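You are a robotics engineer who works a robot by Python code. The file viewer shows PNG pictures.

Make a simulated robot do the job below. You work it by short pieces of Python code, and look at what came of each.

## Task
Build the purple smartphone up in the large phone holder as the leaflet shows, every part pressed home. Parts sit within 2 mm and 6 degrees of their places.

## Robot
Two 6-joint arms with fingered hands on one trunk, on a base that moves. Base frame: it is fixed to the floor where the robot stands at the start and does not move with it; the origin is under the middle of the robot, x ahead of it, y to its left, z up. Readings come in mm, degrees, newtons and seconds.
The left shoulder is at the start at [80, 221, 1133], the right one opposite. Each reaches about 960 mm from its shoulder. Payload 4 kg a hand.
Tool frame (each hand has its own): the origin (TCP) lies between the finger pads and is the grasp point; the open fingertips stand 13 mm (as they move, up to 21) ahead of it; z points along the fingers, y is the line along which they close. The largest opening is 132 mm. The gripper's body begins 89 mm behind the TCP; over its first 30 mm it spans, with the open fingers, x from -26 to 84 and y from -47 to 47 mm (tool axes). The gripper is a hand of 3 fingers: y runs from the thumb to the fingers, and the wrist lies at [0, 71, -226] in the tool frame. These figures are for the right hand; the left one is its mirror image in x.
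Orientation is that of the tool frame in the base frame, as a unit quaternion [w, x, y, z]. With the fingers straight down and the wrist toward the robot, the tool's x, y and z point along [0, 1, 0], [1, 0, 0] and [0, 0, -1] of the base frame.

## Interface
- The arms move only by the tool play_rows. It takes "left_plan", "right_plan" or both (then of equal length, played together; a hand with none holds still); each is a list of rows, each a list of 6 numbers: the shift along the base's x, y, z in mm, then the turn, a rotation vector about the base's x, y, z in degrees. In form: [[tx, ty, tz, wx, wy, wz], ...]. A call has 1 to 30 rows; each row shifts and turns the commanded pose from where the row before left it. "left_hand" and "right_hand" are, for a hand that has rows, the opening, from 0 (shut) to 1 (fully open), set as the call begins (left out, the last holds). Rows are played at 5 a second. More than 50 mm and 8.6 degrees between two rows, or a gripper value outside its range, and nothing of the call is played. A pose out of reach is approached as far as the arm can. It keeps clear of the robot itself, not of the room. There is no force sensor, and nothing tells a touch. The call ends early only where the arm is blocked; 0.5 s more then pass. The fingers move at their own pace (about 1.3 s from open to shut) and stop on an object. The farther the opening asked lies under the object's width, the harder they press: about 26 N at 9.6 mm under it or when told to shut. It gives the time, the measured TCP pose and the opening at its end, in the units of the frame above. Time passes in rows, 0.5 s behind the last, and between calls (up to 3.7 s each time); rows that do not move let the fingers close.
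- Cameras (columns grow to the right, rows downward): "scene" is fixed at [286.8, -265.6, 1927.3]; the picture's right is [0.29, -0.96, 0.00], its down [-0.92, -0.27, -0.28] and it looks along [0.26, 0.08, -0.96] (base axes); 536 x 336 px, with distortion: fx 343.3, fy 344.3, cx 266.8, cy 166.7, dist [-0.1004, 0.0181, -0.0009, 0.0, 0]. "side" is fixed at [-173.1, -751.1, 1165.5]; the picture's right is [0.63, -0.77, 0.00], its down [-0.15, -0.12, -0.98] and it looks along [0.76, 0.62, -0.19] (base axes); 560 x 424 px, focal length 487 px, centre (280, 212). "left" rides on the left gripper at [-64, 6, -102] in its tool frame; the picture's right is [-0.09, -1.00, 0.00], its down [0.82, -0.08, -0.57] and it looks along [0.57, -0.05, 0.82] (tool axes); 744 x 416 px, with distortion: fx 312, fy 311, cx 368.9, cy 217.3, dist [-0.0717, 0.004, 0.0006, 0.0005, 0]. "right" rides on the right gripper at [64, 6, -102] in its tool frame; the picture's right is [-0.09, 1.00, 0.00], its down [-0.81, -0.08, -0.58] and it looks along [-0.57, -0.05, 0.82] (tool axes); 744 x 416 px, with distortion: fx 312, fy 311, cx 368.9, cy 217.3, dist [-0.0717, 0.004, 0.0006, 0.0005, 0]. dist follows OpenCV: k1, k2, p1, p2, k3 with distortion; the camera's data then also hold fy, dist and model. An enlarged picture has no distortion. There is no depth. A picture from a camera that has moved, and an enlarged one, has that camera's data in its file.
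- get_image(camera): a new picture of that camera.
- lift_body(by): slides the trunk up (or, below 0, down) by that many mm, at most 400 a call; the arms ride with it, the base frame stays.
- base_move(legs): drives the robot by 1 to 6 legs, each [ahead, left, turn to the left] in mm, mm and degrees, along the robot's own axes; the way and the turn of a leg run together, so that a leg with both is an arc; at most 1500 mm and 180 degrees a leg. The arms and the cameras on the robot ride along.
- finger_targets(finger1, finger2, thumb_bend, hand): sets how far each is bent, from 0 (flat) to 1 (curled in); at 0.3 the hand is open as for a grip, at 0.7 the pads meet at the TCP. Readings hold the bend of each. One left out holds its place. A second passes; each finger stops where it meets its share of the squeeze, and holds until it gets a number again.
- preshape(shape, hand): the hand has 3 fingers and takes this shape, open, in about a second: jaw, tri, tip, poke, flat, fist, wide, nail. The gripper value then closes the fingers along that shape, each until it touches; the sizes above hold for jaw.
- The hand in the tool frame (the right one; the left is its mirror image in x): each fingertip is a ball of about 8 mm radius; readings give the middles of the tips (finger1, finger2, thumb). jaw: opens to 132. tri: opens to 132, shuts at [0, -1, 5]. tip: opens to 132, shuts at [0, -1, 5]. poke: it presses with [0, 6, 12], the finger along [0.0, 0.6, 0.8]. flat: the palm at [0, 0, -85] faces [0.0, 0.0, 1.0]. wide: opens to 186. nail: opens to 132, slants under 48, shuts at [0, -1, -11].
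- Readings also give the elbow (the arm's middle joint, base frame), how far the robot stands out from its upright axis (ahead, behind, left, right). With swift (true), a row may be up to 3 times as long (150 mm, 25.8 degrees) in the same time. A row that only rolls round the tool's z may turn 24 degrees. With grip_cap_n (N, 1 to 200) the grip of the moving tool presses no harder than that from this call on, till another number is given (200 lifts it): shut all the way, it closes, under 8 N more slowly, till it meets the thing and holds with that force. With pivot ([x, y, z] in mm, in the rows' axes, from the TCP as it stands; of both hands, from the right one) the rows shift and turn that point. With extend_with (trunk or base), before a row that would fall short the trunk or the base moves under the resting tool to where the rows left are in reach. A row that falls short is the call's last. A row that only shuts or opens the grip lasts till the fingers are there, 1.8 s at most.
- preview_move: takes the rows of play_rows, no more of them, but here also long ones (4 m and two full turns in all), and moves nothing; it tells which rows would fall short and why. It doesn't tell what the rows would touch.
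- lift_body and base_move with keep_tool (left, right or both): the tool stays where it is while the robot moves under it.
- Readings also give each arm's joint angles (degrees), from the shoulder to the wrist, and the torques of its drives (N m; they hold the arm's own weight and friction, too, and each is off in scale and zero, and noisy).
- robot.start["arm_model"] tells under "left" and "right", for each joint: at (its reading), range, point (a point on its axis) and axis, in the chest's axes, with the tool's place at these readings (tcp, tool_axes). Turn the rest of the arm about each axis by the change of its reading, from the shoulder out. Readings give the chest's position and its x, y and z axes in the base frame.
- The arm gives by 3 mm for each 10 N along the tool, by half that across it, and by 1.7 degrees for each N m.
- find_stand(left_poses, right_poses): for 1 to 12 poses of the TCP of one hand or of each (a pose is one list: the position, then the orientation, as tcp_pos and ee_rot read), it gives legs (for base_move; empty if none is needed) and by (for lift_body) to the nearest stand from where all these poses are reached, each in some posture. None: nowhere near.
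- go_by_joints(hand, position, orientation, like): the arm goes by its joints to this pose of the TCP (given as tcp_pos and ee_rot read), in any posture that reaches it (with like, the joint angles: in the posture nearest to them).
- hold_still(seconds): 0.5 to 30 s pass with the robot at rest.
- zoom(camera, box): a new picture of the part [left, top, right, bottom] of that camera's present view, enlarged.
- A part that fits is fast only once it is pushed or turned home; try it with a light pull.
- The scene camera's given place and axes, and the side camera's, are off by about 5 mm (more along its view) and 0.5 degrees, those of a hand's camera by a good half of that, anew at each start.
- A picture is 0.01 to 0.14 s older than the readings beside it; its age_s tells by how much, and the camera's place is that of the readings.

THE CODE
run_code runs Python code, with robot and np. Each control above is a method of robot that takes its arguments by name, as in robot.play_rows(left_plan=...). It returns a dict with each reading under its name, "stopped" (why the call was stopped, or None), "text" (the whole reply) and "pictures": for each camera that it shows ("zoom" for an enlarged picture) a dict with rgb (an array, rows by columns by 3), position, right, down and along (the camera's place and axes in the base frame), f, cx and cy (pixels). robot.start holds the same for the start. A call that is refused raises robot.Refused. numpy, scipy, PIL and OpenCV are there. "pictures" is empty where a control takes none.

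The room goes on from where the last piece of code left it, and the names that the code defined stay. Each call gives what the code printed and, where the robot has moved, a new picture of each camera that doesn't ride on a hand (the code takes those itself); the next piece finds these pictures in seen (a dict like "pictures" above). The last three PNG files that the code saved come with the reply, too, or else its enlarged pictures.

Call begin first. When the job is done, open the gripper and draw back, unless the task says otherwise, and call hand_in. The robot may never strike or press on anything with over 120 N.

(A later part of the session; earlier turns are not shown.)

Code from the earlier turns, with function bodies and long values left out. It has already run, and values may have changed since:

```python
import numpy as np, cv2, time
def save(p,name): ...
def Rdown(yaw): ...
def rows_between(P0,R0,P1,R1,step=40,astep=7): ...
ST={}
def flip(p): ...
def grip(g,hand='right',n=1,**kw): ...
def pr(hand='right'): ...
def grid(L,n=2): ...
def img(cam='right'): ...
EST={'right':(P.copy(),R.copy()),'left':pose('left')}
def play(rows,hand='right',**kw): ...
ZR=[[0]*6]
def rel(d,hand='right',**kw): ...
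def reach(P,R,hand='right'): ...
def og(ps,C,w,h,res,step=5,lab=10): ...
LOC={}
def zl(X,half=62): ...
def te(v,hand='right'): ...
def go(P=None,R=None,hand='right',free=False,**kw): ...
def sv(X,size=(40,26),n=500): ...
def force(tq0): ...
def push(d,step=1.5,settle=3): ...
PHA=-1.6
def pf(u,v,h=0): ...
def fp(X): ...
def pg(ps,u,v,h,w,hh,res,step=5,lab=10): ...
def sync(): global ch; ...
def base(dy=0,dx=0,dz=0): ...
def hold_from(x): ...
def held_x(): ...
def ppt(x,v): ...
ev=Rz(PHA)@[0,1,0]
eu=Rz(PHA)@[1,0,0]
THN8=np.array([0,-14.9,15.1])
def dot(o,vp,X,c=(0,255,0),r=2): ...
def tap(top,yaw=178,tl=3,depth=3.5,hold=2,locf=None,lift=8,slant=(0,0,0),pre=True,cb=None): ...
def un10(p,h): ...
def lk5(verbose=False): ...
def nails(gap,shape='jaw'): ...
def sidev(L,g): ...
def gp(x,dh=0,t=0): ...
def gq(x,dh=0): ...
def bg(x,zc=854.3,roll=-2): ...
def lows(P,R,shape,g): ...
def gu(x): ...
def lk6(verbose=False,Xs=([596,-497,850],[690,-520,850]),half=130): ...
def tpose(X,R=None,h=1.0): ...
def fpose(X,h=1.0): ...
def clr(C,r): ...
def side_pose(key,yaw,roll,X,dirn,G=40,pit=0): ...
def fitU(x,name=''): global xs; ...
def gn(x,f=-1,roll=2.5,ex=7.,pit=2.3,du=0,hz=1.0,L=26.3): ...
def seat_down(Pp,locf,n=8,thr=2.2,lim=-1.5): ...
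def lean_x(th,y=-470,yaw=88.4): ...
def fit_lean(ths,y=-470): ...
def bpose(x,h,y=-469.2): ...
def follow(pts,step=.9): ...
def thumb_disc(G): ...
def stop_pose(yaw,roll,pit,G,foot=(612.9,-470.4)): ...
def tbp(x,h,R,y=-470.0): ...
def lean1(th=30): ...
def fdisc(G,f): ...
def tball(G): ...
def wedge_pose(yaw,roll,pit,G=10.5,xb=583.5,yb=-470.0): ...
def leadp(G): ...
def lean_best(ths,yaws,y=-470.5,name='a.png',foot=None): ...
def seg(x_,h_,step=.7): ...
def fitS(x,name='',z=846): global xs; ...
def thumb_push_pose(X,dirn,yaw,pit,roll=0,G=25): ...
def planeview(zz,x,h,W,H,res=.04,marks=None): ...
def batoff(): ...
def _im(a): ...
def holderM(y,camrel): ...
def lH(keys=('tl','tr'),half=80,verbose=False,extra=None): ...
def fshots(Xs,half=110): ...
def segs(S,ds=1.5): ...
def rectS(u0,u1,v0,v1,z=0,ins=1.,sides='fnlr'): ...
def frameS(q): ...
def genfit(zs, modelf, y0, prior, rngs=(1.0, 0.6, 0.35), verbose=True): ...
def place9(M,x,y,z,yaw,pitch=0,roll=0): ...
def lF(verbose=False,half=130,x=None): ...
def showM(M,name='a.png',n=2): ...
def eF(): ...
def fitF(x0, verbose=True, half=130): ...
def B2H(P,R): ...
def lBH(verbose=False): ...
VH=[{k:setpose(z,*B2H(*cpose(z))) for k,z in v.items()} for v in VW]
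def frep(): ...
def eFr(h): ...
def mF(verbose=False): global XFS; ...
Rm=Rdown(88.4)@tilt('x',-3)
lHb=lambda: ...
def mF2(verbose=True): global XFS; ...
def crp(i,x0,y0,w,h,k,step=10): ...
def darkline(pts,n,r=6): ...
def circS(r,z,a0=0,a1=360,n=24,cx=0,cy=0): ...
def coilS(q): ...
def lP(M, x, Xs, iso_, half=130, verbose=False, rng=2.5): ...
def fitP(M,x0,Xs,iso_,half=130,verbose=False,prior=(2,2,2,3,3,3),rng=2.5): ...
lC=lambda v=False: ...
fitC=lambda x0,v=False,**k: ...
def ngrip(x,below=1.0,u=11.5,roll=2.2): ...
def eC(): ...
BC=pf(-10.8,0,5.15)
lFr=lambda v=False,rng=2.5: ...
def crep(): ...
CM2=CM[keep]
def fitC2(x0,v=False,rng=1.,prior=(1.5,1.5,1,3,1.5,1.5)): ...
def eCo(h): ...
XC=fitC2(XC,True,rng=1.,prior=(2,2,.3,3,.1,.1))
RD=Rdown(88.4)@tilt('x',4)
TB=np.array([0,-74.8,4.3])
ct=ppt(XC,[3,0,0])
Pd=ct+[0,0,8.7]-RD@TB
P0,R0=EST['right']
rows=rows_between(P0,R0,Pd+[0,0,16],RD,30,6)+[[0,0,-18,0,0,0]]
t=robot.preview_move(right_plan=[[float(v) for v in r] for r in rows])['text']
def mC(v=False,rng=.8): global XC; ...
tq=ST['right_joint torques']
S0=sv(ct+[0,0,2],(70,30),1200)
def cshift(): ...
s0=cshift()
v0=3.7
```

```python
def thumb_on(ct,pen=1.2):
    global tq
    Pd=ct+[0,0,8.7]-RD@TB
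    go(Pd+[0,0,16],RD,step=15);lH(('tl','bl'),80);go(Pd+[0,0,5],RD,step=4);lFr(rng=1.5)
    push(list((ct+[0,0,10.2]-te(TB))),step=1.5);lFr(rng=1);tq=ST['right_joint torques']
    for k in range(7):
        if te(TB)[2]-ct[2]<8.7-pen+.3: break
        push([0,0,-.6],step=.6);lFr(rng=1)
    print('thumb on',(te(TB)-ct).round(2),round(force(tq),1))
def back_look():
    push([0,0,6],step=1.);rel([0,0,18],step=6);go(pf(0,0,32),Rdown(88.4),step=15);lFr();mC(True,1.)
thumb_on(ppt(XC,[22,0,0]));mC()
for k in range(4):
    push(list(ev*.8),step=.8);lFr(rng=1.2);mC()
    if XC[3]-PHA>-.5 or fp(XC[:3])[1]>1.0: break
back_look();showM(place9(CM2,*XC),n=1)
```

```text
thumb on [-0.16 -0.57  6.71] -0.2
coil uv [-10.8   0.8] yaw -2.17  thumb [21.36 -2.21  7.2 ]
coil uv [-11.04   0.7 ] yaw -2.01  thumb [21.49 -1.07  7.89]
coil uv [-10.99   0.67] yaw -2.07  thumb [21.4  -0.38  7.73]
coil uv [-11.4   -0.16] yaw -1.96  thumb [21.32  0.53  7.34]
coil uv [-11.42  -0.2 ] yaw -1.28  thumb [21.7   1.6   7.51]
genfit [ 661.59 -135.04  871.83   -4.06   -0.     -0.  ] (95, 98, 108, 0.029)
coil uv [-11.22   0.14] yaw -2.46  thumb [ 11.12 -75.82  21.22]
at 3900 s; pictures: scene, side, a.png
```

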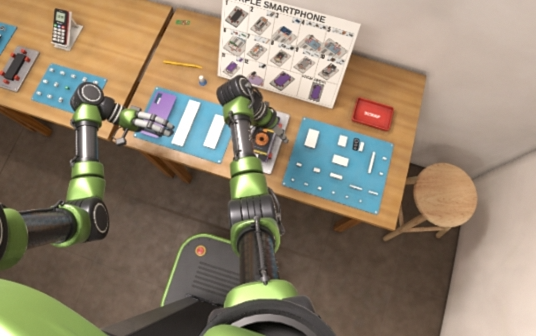

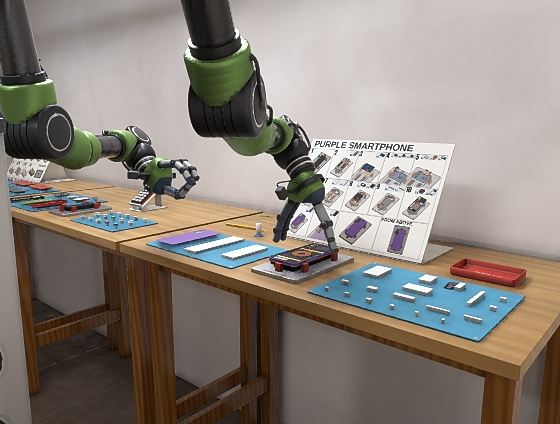

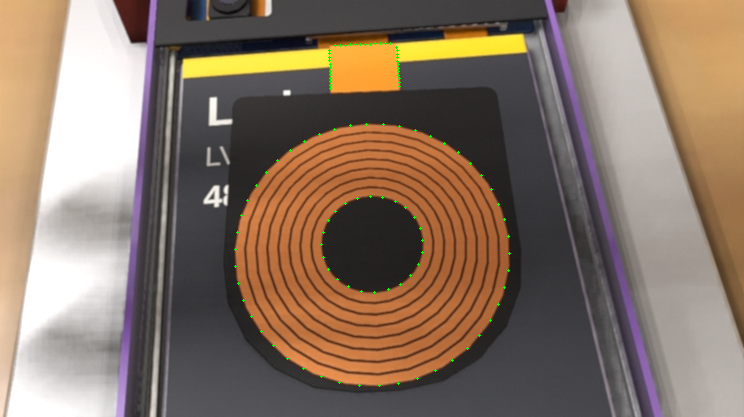

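```python
top=ppt(XC,[2,0,0]);top[2]=pf(0,0,5.4)[2]
go(top-Rm@THN8+[0,0,16],Rm,right_hand=.08);play(ZR*4);lHt=lambda v=False: lH(('tl','tr','bl','br'),70,v);lHt(True)
f=tap(top,88.4,3,depth=5,hold=4,locf=lHt,lift=12)
go(pf(0,0,32),Rdown(88.4),right_hand=1.);play(ZR*3);lFr(True);mC(True)
a=EST['right'][0].copy();lHt(True);print('clamps vs frame',EST['right'][0]-a)
zs=[zl(pf(u,v,4.6),110) for u,v in((20,20),(20,-20),(-45,20),(-45,-20))]
save(np.hstack([pg(zs,-14,0,4.6,80,100,.1),pg([VH[1][k] for k in VH[1]]+[VH[2][k] for k in ('bl','br')],-14,0,4.6,80,100,.1)]),'a.png')
```

```text
loc_edges [-0.35  0.23 -0.   -0.   -0.01  0.02] (72, 108, 0.014)
tap F 5.6
loc_edges [-0.02 -0.02 -0.04  0.   -0.   -0.  ] (151, 172, 0.033)
genfit [ 661.61 -135.17  871.8    -3.94   -0.     -0.  ] (92, 97, 108, 0.03)
coil uv [-11.19   0.02] yaw -2.34  thumb [ 11.56 -75.19  22.41]
loc_edges [-0.12  0.15  0.24 -0.02 -0.01 -0.01] (140, 144, 0.027)
clamps vs frame [-0.11  0.11  0.25]
at 3914 s; pictures: scene, side, a.png
```

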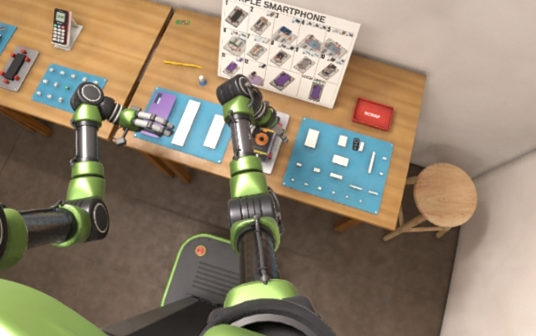

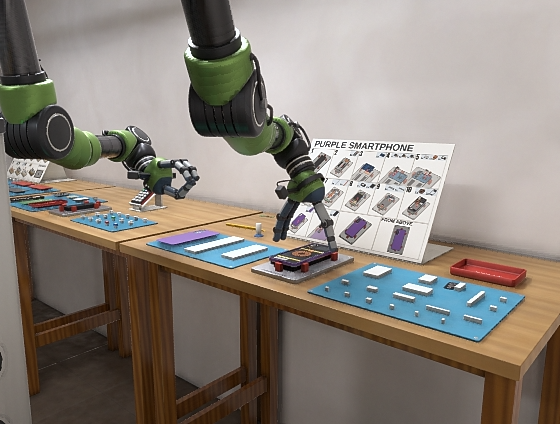

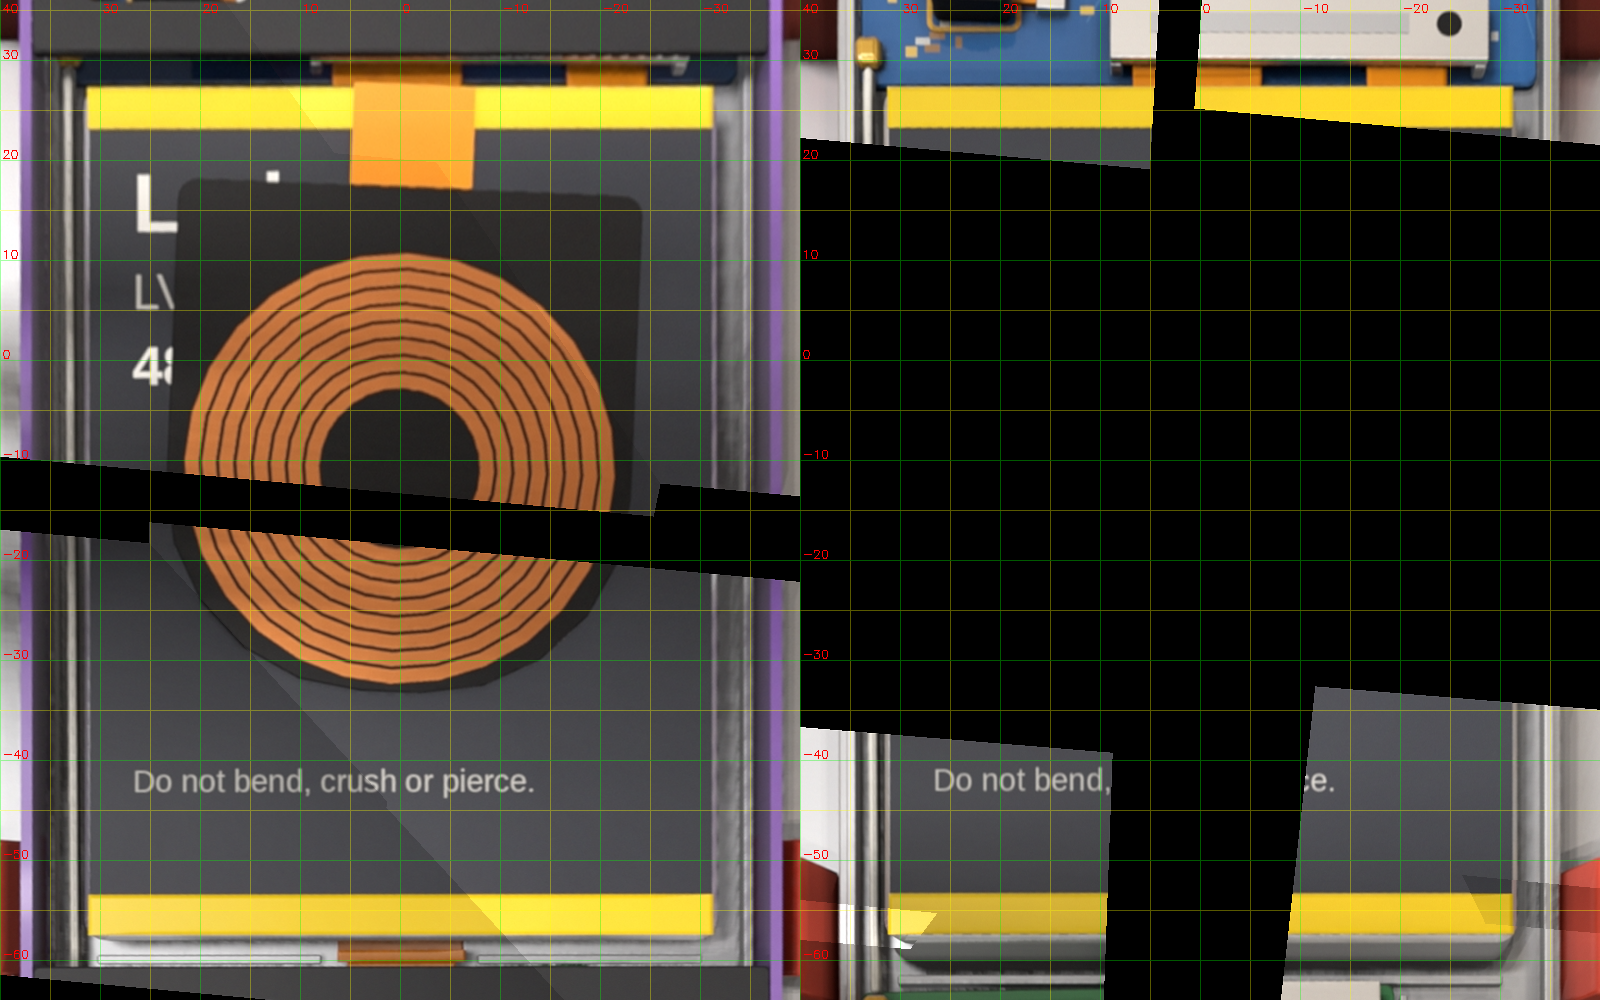

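```python
go([670,-135,925],Rdown(88.4));base(dy=311);pr()
go([615,232,895],Rdown(88.4));sync()
XS=[[720,255,853],[720,210,853],[590,258,853],[590,210,853],[655,268,853],[655,197,853]]
BV=[fshots(XS)];save(grid([flip(z) for z in BV[0][:6]],2),'a.png')
save(og(BV[0][:6],[655,233,853.3],100,180,.15),'b.png')
save(np.vstack([sv([620,196,850],(120,30),1400),sv([700,196,850],(120,30),1400)]),'c.png')
```

```text
None [110.5, 240.3, 0.2]
chest [ 113.7  237.9 1506.9]
[672.1, 179.5, 925.9] 131.7 jaw [0.3, 0.3, 0.3] [[12.0, 73.8, 5.1], [-12.5, 73.9, 5.2], [-0.4, -75.0, 4.5]]
at 3919 s; pictures: scene, side, a.png, b.png, c.png
```

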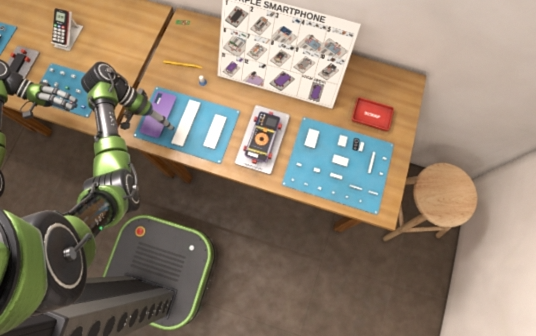

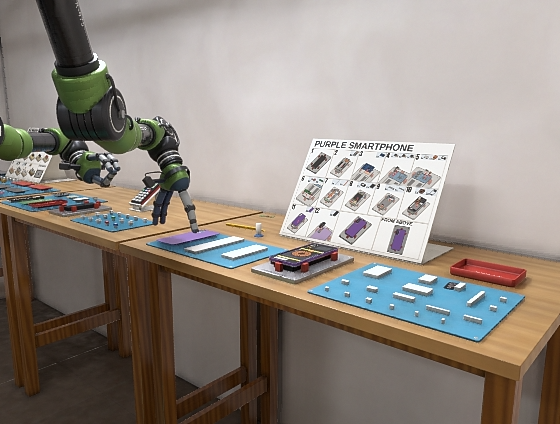

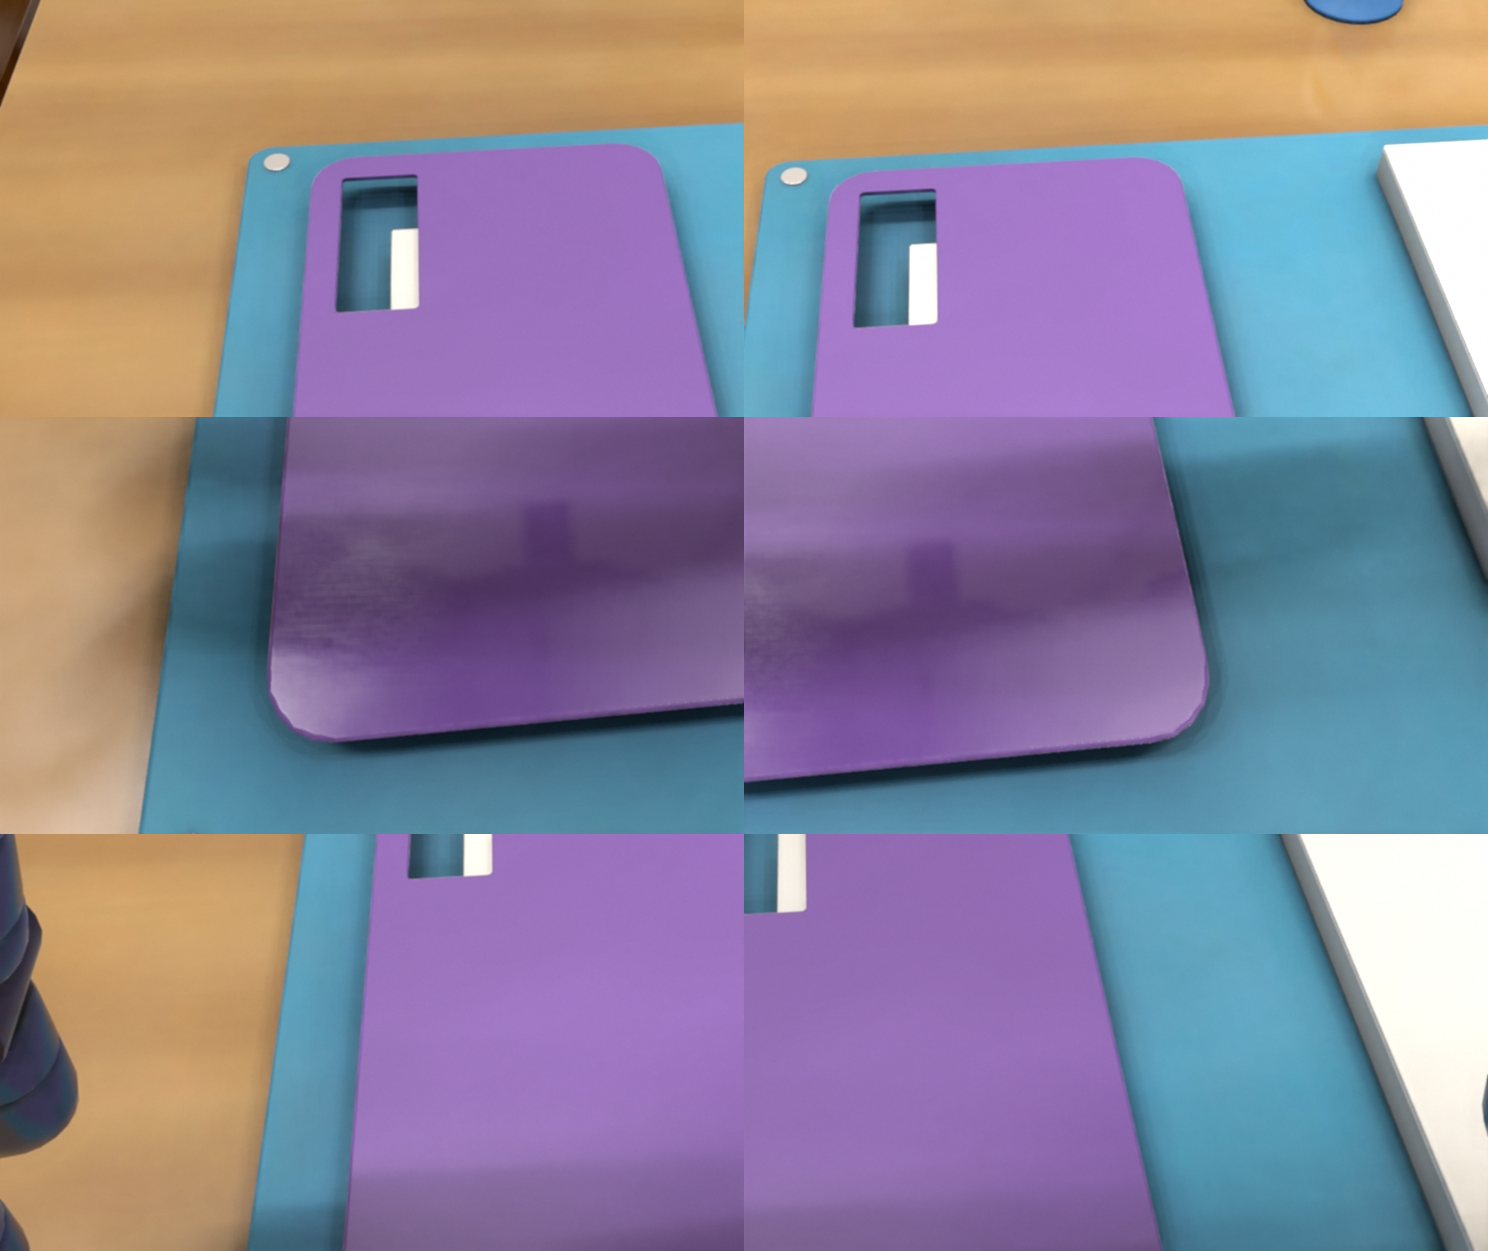

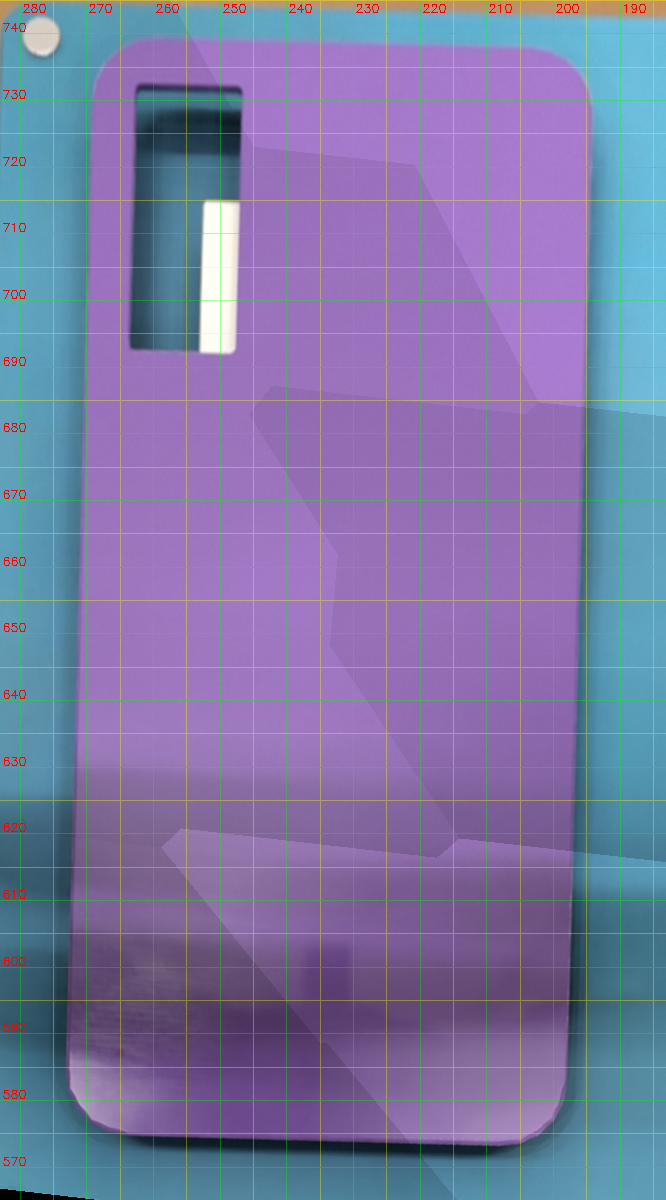

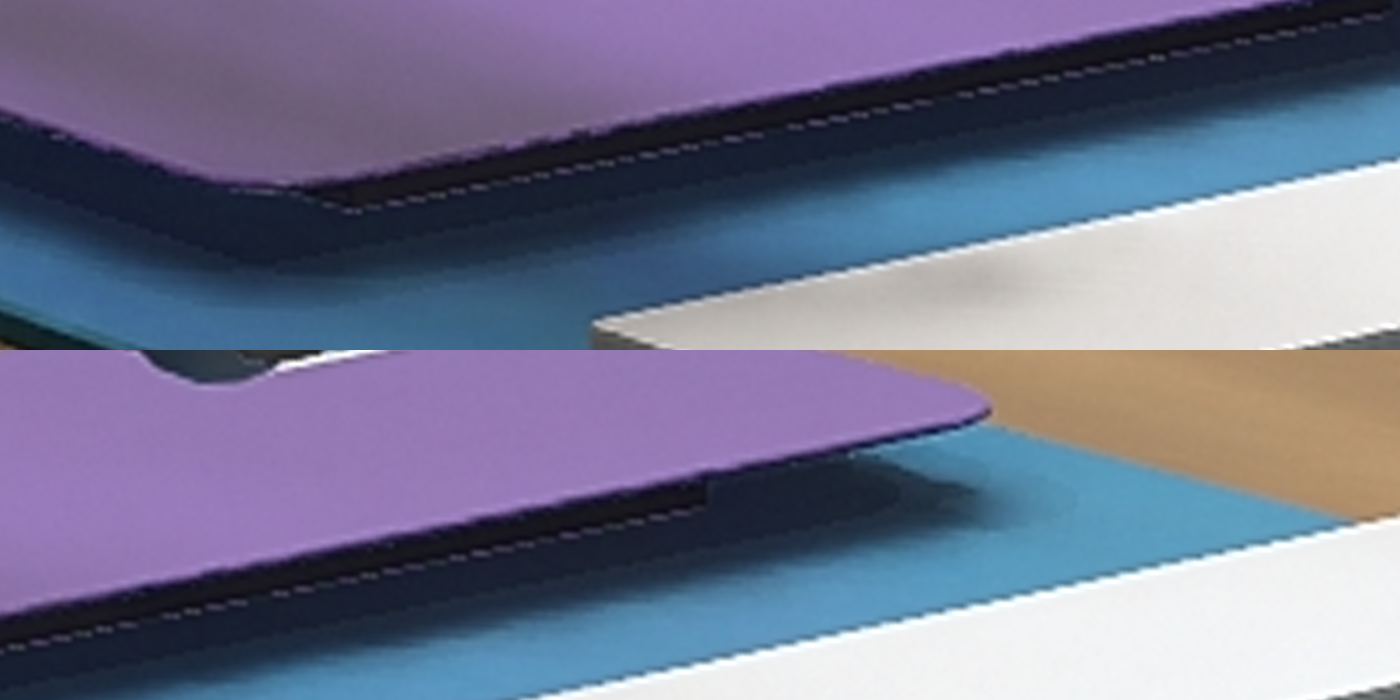

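```python
def coverS(q):
    L,W,wu0,wu1,wv0,wv1=q;S=rectS(wu0,wu1,wv0,wv1,0,1.5,'fnlr')
    for a,b in ((-70,-36),(-34,-2),(0,34),(36,70)): S+=rectS(a,b,-W/2,W/2,-.3,0,'lr')
    S+=rectS(-L/2,L/2,-W/2,0,-.2,5,'f')[:0]+rectS(-L/2,L/2,-27,0,-.2,0,'f')+rectS(-L/2,L/2,0,27,-.2,0,'f')+rectS(-L/2,L/2,-27,27,-.6,0,'n')
    return segs(S)
y=genfit(BV[0][:6],lambda y:place9(coverS(y[3:]),y[0],y[1],853.05,y[2]),[656.3,235.3,-1.5,164.6,74.8,35.1,75,15,31],np.r_[2,2,2,np.ones(6)],rngs=(1,.6,.35))
KQ=y[3:].copy();KM=coverS(KQ);XK=np.r_[y[:2],853.05,y[2],0,0];kiso=np.ones(len(KM),bool)
M=place9(KM,*XK);L=[]
for z in BV[0][:4]:
    o=z['rgb'].copy();dot(o,z,M[:,:3],r=1);L.append(o[::-1,::-1])
save(grid(L,2),'a.png')
KX=[[55,0,0],[-22,33,0],[-22,-33,0]]
lK=lambda v=False,rng=2.5: lP(KM,XK,KX,kiso,130,v,rng)
fitK=lambda x0,v=False,**k: fitP(KM,x0,KX,kiso,130,v,**k)
RG=Rdown(90+XK[3]);PG=ppt(XK,[-2,0,0]);PG[2]=844.3+14.3;PG=PG+RG@[0,.3,0];print(reach(PG,RG)[0])
grip(82/132);go(PG+[0,0,18],RG,step=8);pr();lK(True);print(EST['right'][0]-PG)
go(PG+[0,0,7],RG,step=4);lK(True);print(EST['right'][0]-PG);save(flip(LOC['p']),'b.png')
```

```text
genfit [656.78 235.96  -1.31 165.31  74.88  35.47  75.39  15.    31.  ] (70, 75, 180, 0.052)
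16.791182623122012
[655.2, 234.2, 877.5] 82.1 jaw [0.45, 0.46, 0.45] [[12.2, 47.9, 5.2], [-12.4, 47.4, 4.9], [0.1, -48.8, 5.6]]
loc_edges [-0.09  0.2  -0.01 -0.01 -0.01  0.04] (83, 180, 0.086)
[-0.08  2.18 17.86]
loc_edges [-0.28  0.24  0.14 -0.01 -0.    0.04] (75, 180, 0.088)
[ 0.15 -0.12  6.93]
at 3924 s; pictures: scene, side, a.png, b.png
```

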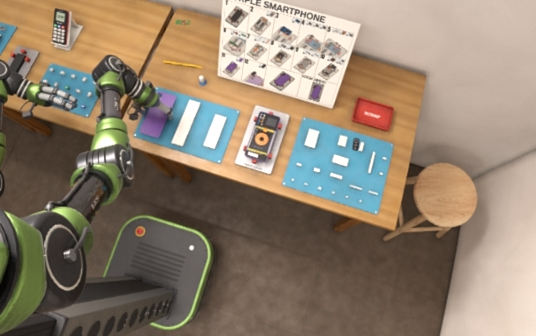

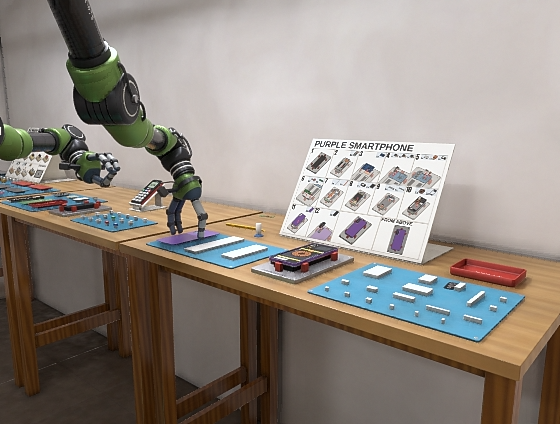

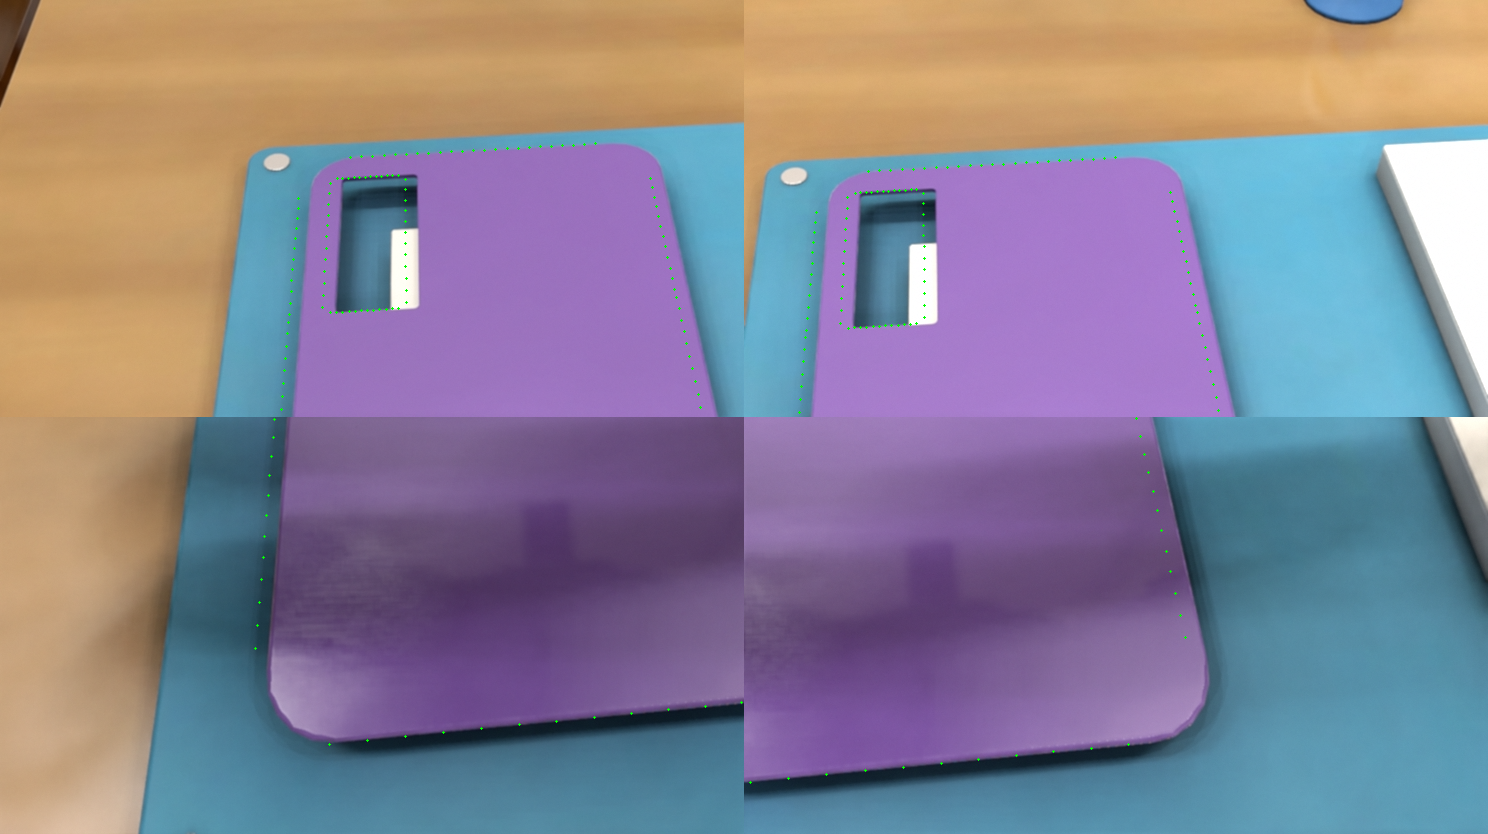

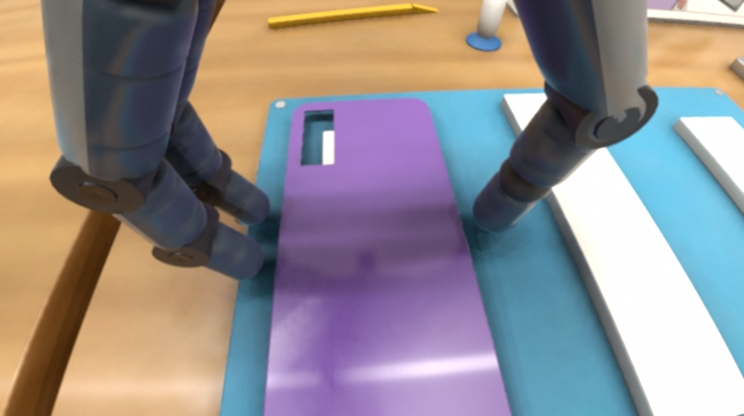

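```python
y=genfit(BV[0][:6],lambda y:place9(coverS(y[3:]),y[0],y[1],853.05,y[2]),[656.7,233.6,-1.4,165.2,74.8,35.4,75.3,15,31],np.r_[2,2,2,np.ones(6)],rngs=(1,.6,.35))
KQ=y[3:].copy();KM=coverS(KQ);XK=np.r_[y[:2],853.05,y[2],0,0]
M=place9(KM,*XK);L=[]
for z in BV[0][:4]:
    o=z['rgb'].copy();dot(o,z,M[:,:3],r=1);L.append(o[::-1,::-1])
save(grid(L,2),'a.png')
RG=Rdown(90+XK[3]);PG=ppt(XK,[-2,0,0]);PG[2]=844.3+14.3;PG=PG+RG@[0,.3,0]
sync();lK(True);lK(True);print(EST['right'][0]-PG);showM(M,'b.png')
```

```text
genfit [656.72 233.6   -1.54 165.31  75.43  35.35  75.31  15.06  30.98] (173, 176, 180, 0.027)
loc_edges [-0.1   0.05 -0.   -0.01 -0.    0.05] (123, 180, 0.054)
loc_edges [-0.04  0.05 -0.03 -0.01 -0.    0.06] (127, 180, 0.049)
[-0.35 -0.34  7.37]
at 3924 s; pictures: a.png, b.png
```

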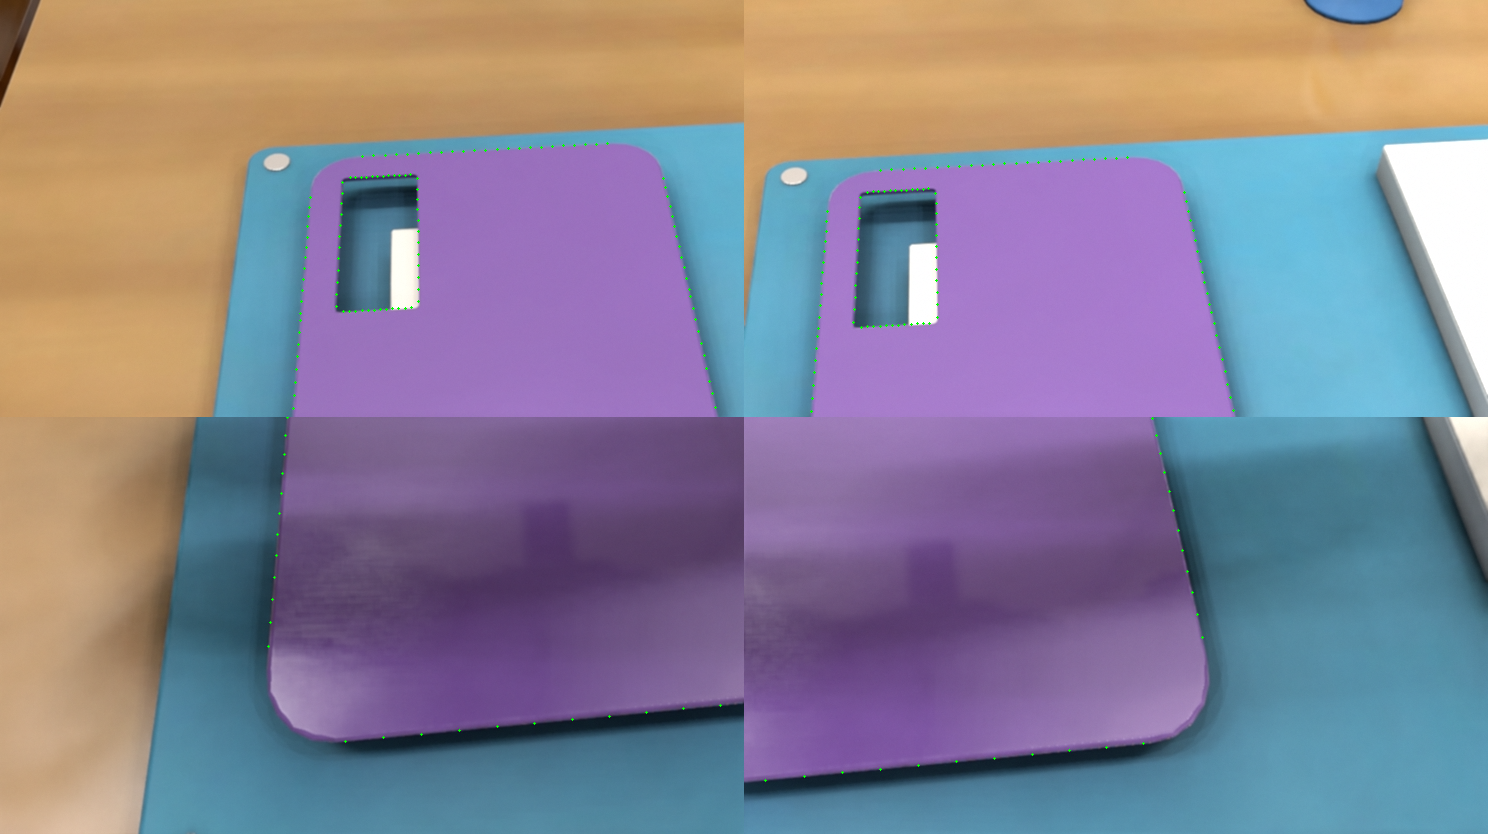

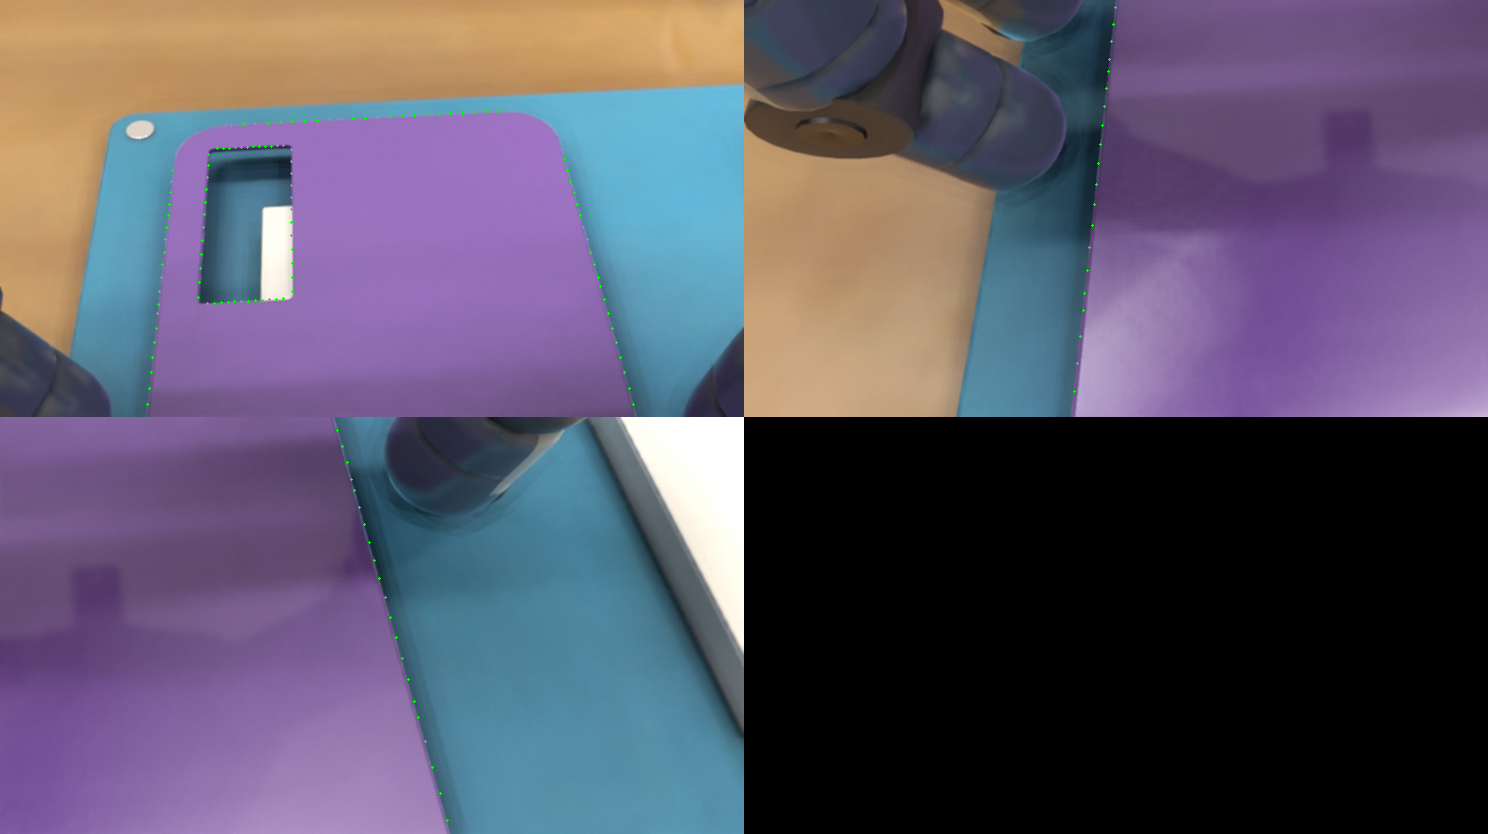

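```python
KM[:,:3]*=.996;lK(True);grip(78.5/132);pr()
go(PG+[0,0,2],RG,step=2);lK(rng=1.5);print(EST['right'][0]-PG)
seat_down(PG,lambda:lK(rng=1.2),n=10,thr=2.6,lim=-2.2);pr()
print([(fp(te(t))-fp(XK[:3])).round(2) for t in ST['right_fingertips']])
save(np.vstack([sv(ppt(XK,[-2,-42,-1]),(50,22),1200),sv(ppt(XK,[-2,45,2]),(50,22),1200)]),'b.png');showM(place9(KM,*XK))
```

```text
loc_edges [-0.03  0.06 -0.03 -0.01 -0.    0.06] (124, 180, 0.054)
[655.7, 234.8, 866.7] 75.1 jaw [0.47, 0.47, 0.47] [[12.1, 45.4, 5.7], [-12.0, 45.0, 5.5], [-0.6, -45.2, 5.4]]
[ 0.3  -0.52  1.7 ]
[(0.8, 0.5), (-0.07, -0.3), (-0.39, 1.8), (-0.43, 1.6), (-0.98, 2.9)] [ 0.15  0.28 -0.98]
[655.0, 233.7, 858.0] 77.5 jaw [0.46, 0.46, 0.48] [[12.7, 46.8, 5.3], [-12.5, 47.5, 5.0], [0.3, -48.3, 4.5]]
[array([-14.63,  47.38,  -0.57]), array([10.57, 48.12, -0.23]), array([ -2.07, -47.7 ,  -0.11])]
at 3932 s; pictures: scene, side, b.png, a.png
```

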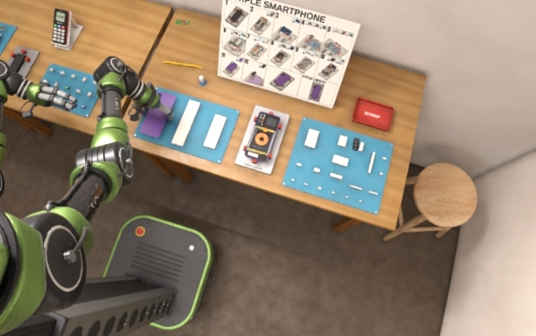

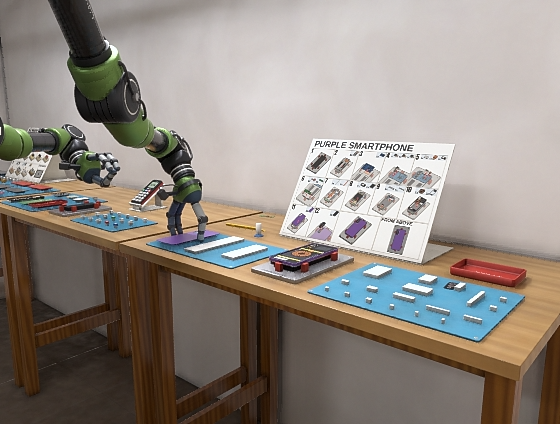

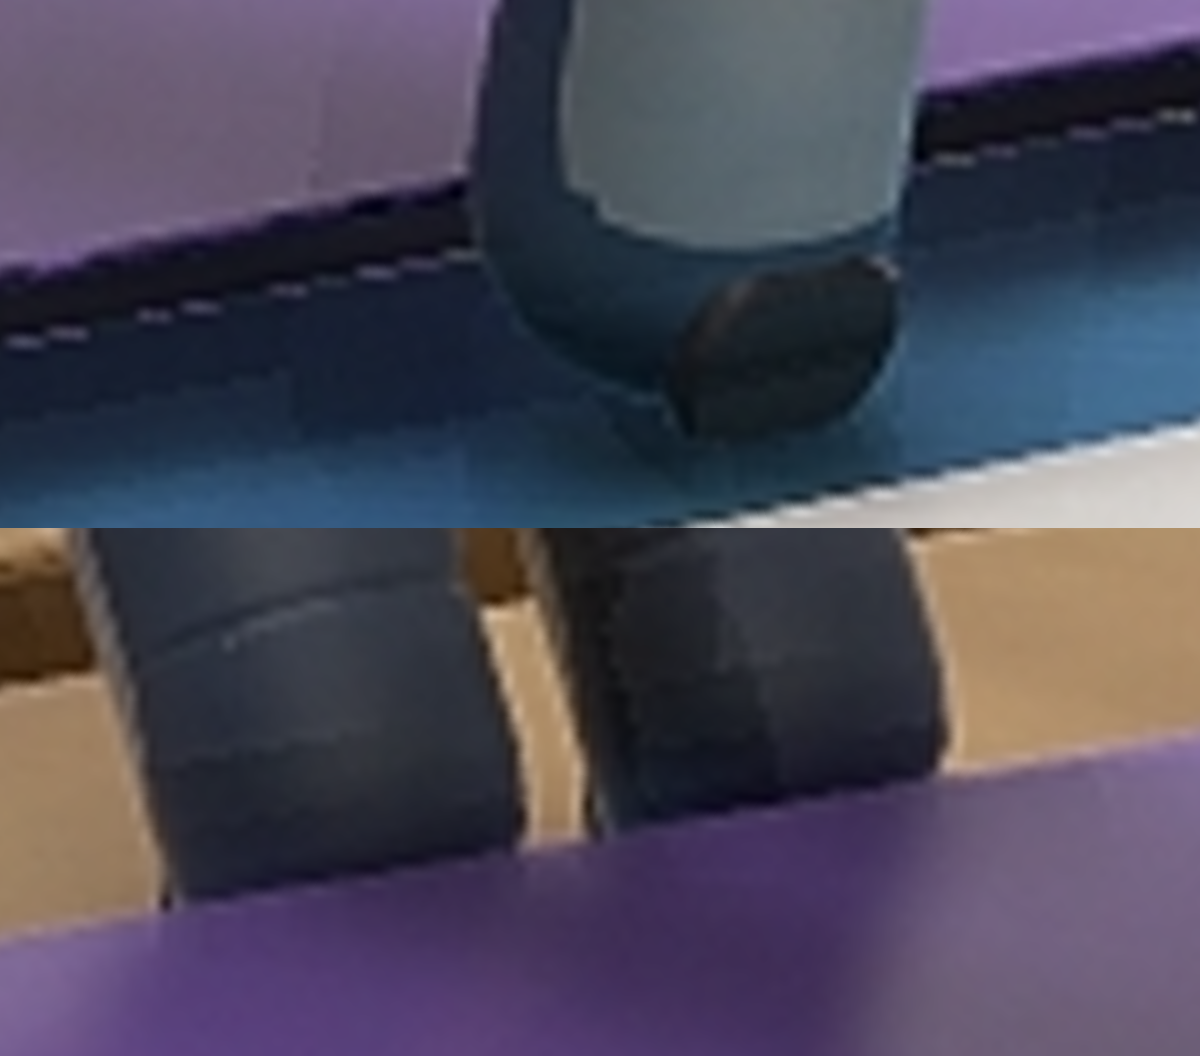

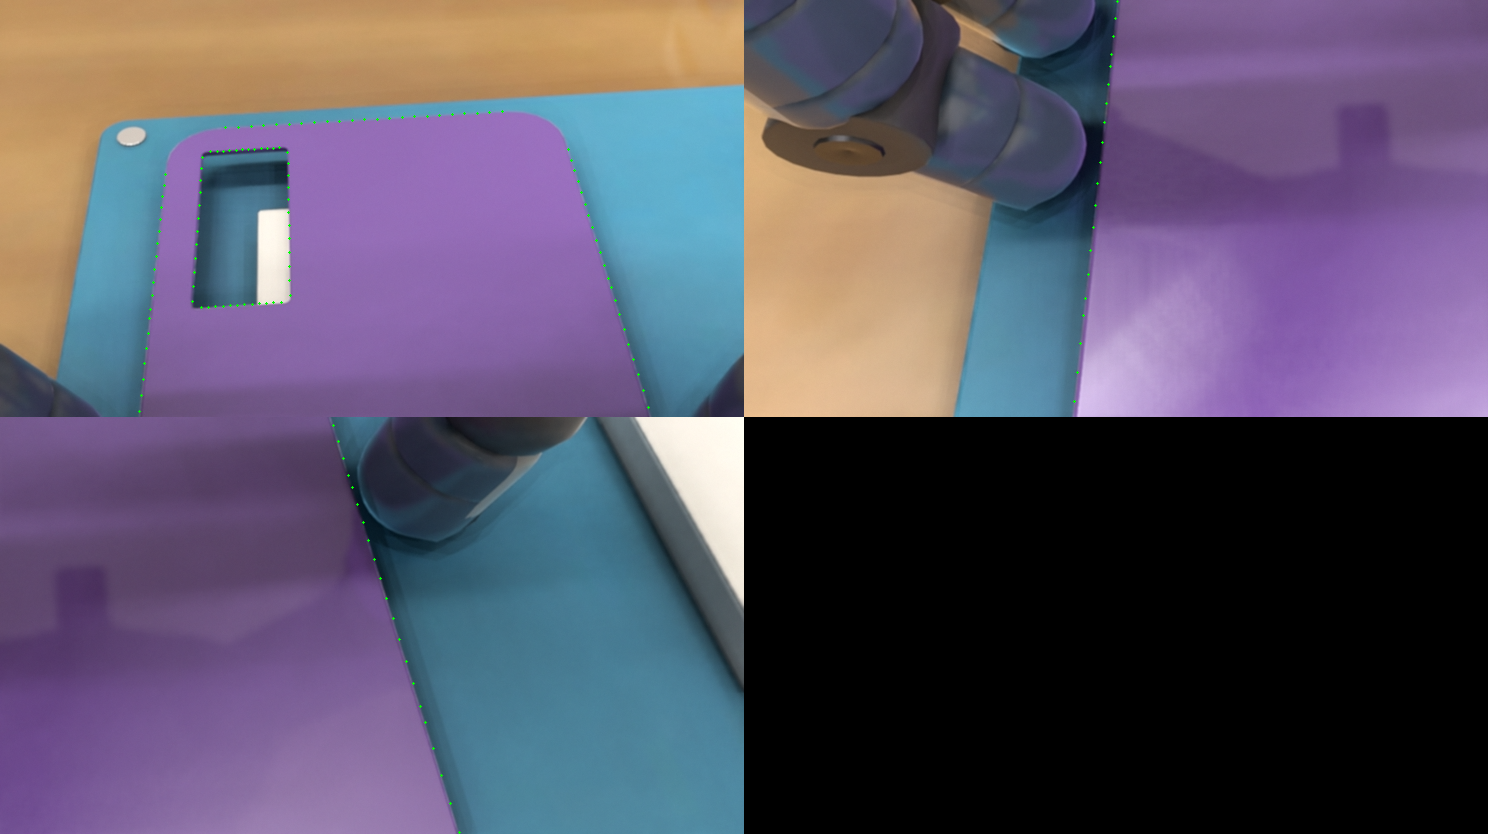

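```python
push([0,0,.5],step=.5);lK(rng=1.2);print(EST['right'][0]-PG)
grip(0,grip_cap_n=2.5);play(ZR*5);pr()
x=fitK(XK,True,rng=1.5);hold_from(x);print(x-XK)
push([0,0,4],step=1.);pr();x=fitK(held_x(),True,rng=1.5);hold_from(x)
for k in range(2):
    play(ZR*15);x=fitK(held_x(),True,rng=1.);hold_from(x);print(ST['right_finger_gap'])
save(np.vstack([sv(ppt(XK,[-2,-42,2]),(50,22),1200),sv(ppt(XK,[-2,45,4]),(50,22),1200)]),'b.png');showM(place9(KM,*x))
```

```text
[ 0.49  0.39 -0.81]
[655.0, 233.4, 858.2] 71.3 jaw [0.48, 0.48, 0.48] [[11.7, 45.5, 4.2], [-12.7, 44.8, 4.9], [-0.2, -44.1, 4.0]]
genfit [656.9  234.95 853.05  -1.96  -0.03   0.13] (130, 139, 171, 0.02)
in tool [-1.64  0.65  4.75]
[ 0.18  1.34  0.   -0.42 -0.03  0.13]
[654.2, 234.5, 861.3] 69.3 jaw [0.48, 0.48, 0.49] [[12.4, 44.1, 4.9], [-11.7, 43.9, 4.9], [0.3, -43.0, 4.7]]
genfit [657.07 234.86 855.3   -2.34  -1.24  -0.53] (78, 100, 168, 0.04)
in tool [-1.82  0.59  6.49]
genfit [657.59 234.9  855.01  -2.27  -1.09  -0.58] (78, 91, 166, 0.039)
in tool [-2.34  0.65  6.78]
69.2
genfit [657.91 234.71 854.57  -2.    -1.23  -0.35] (83, 90, 165, 0.053)
in tool [-2.66  0.46  7.22]
69.2
at 3943 s; pictures: scene, side, b.png, a.png
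```

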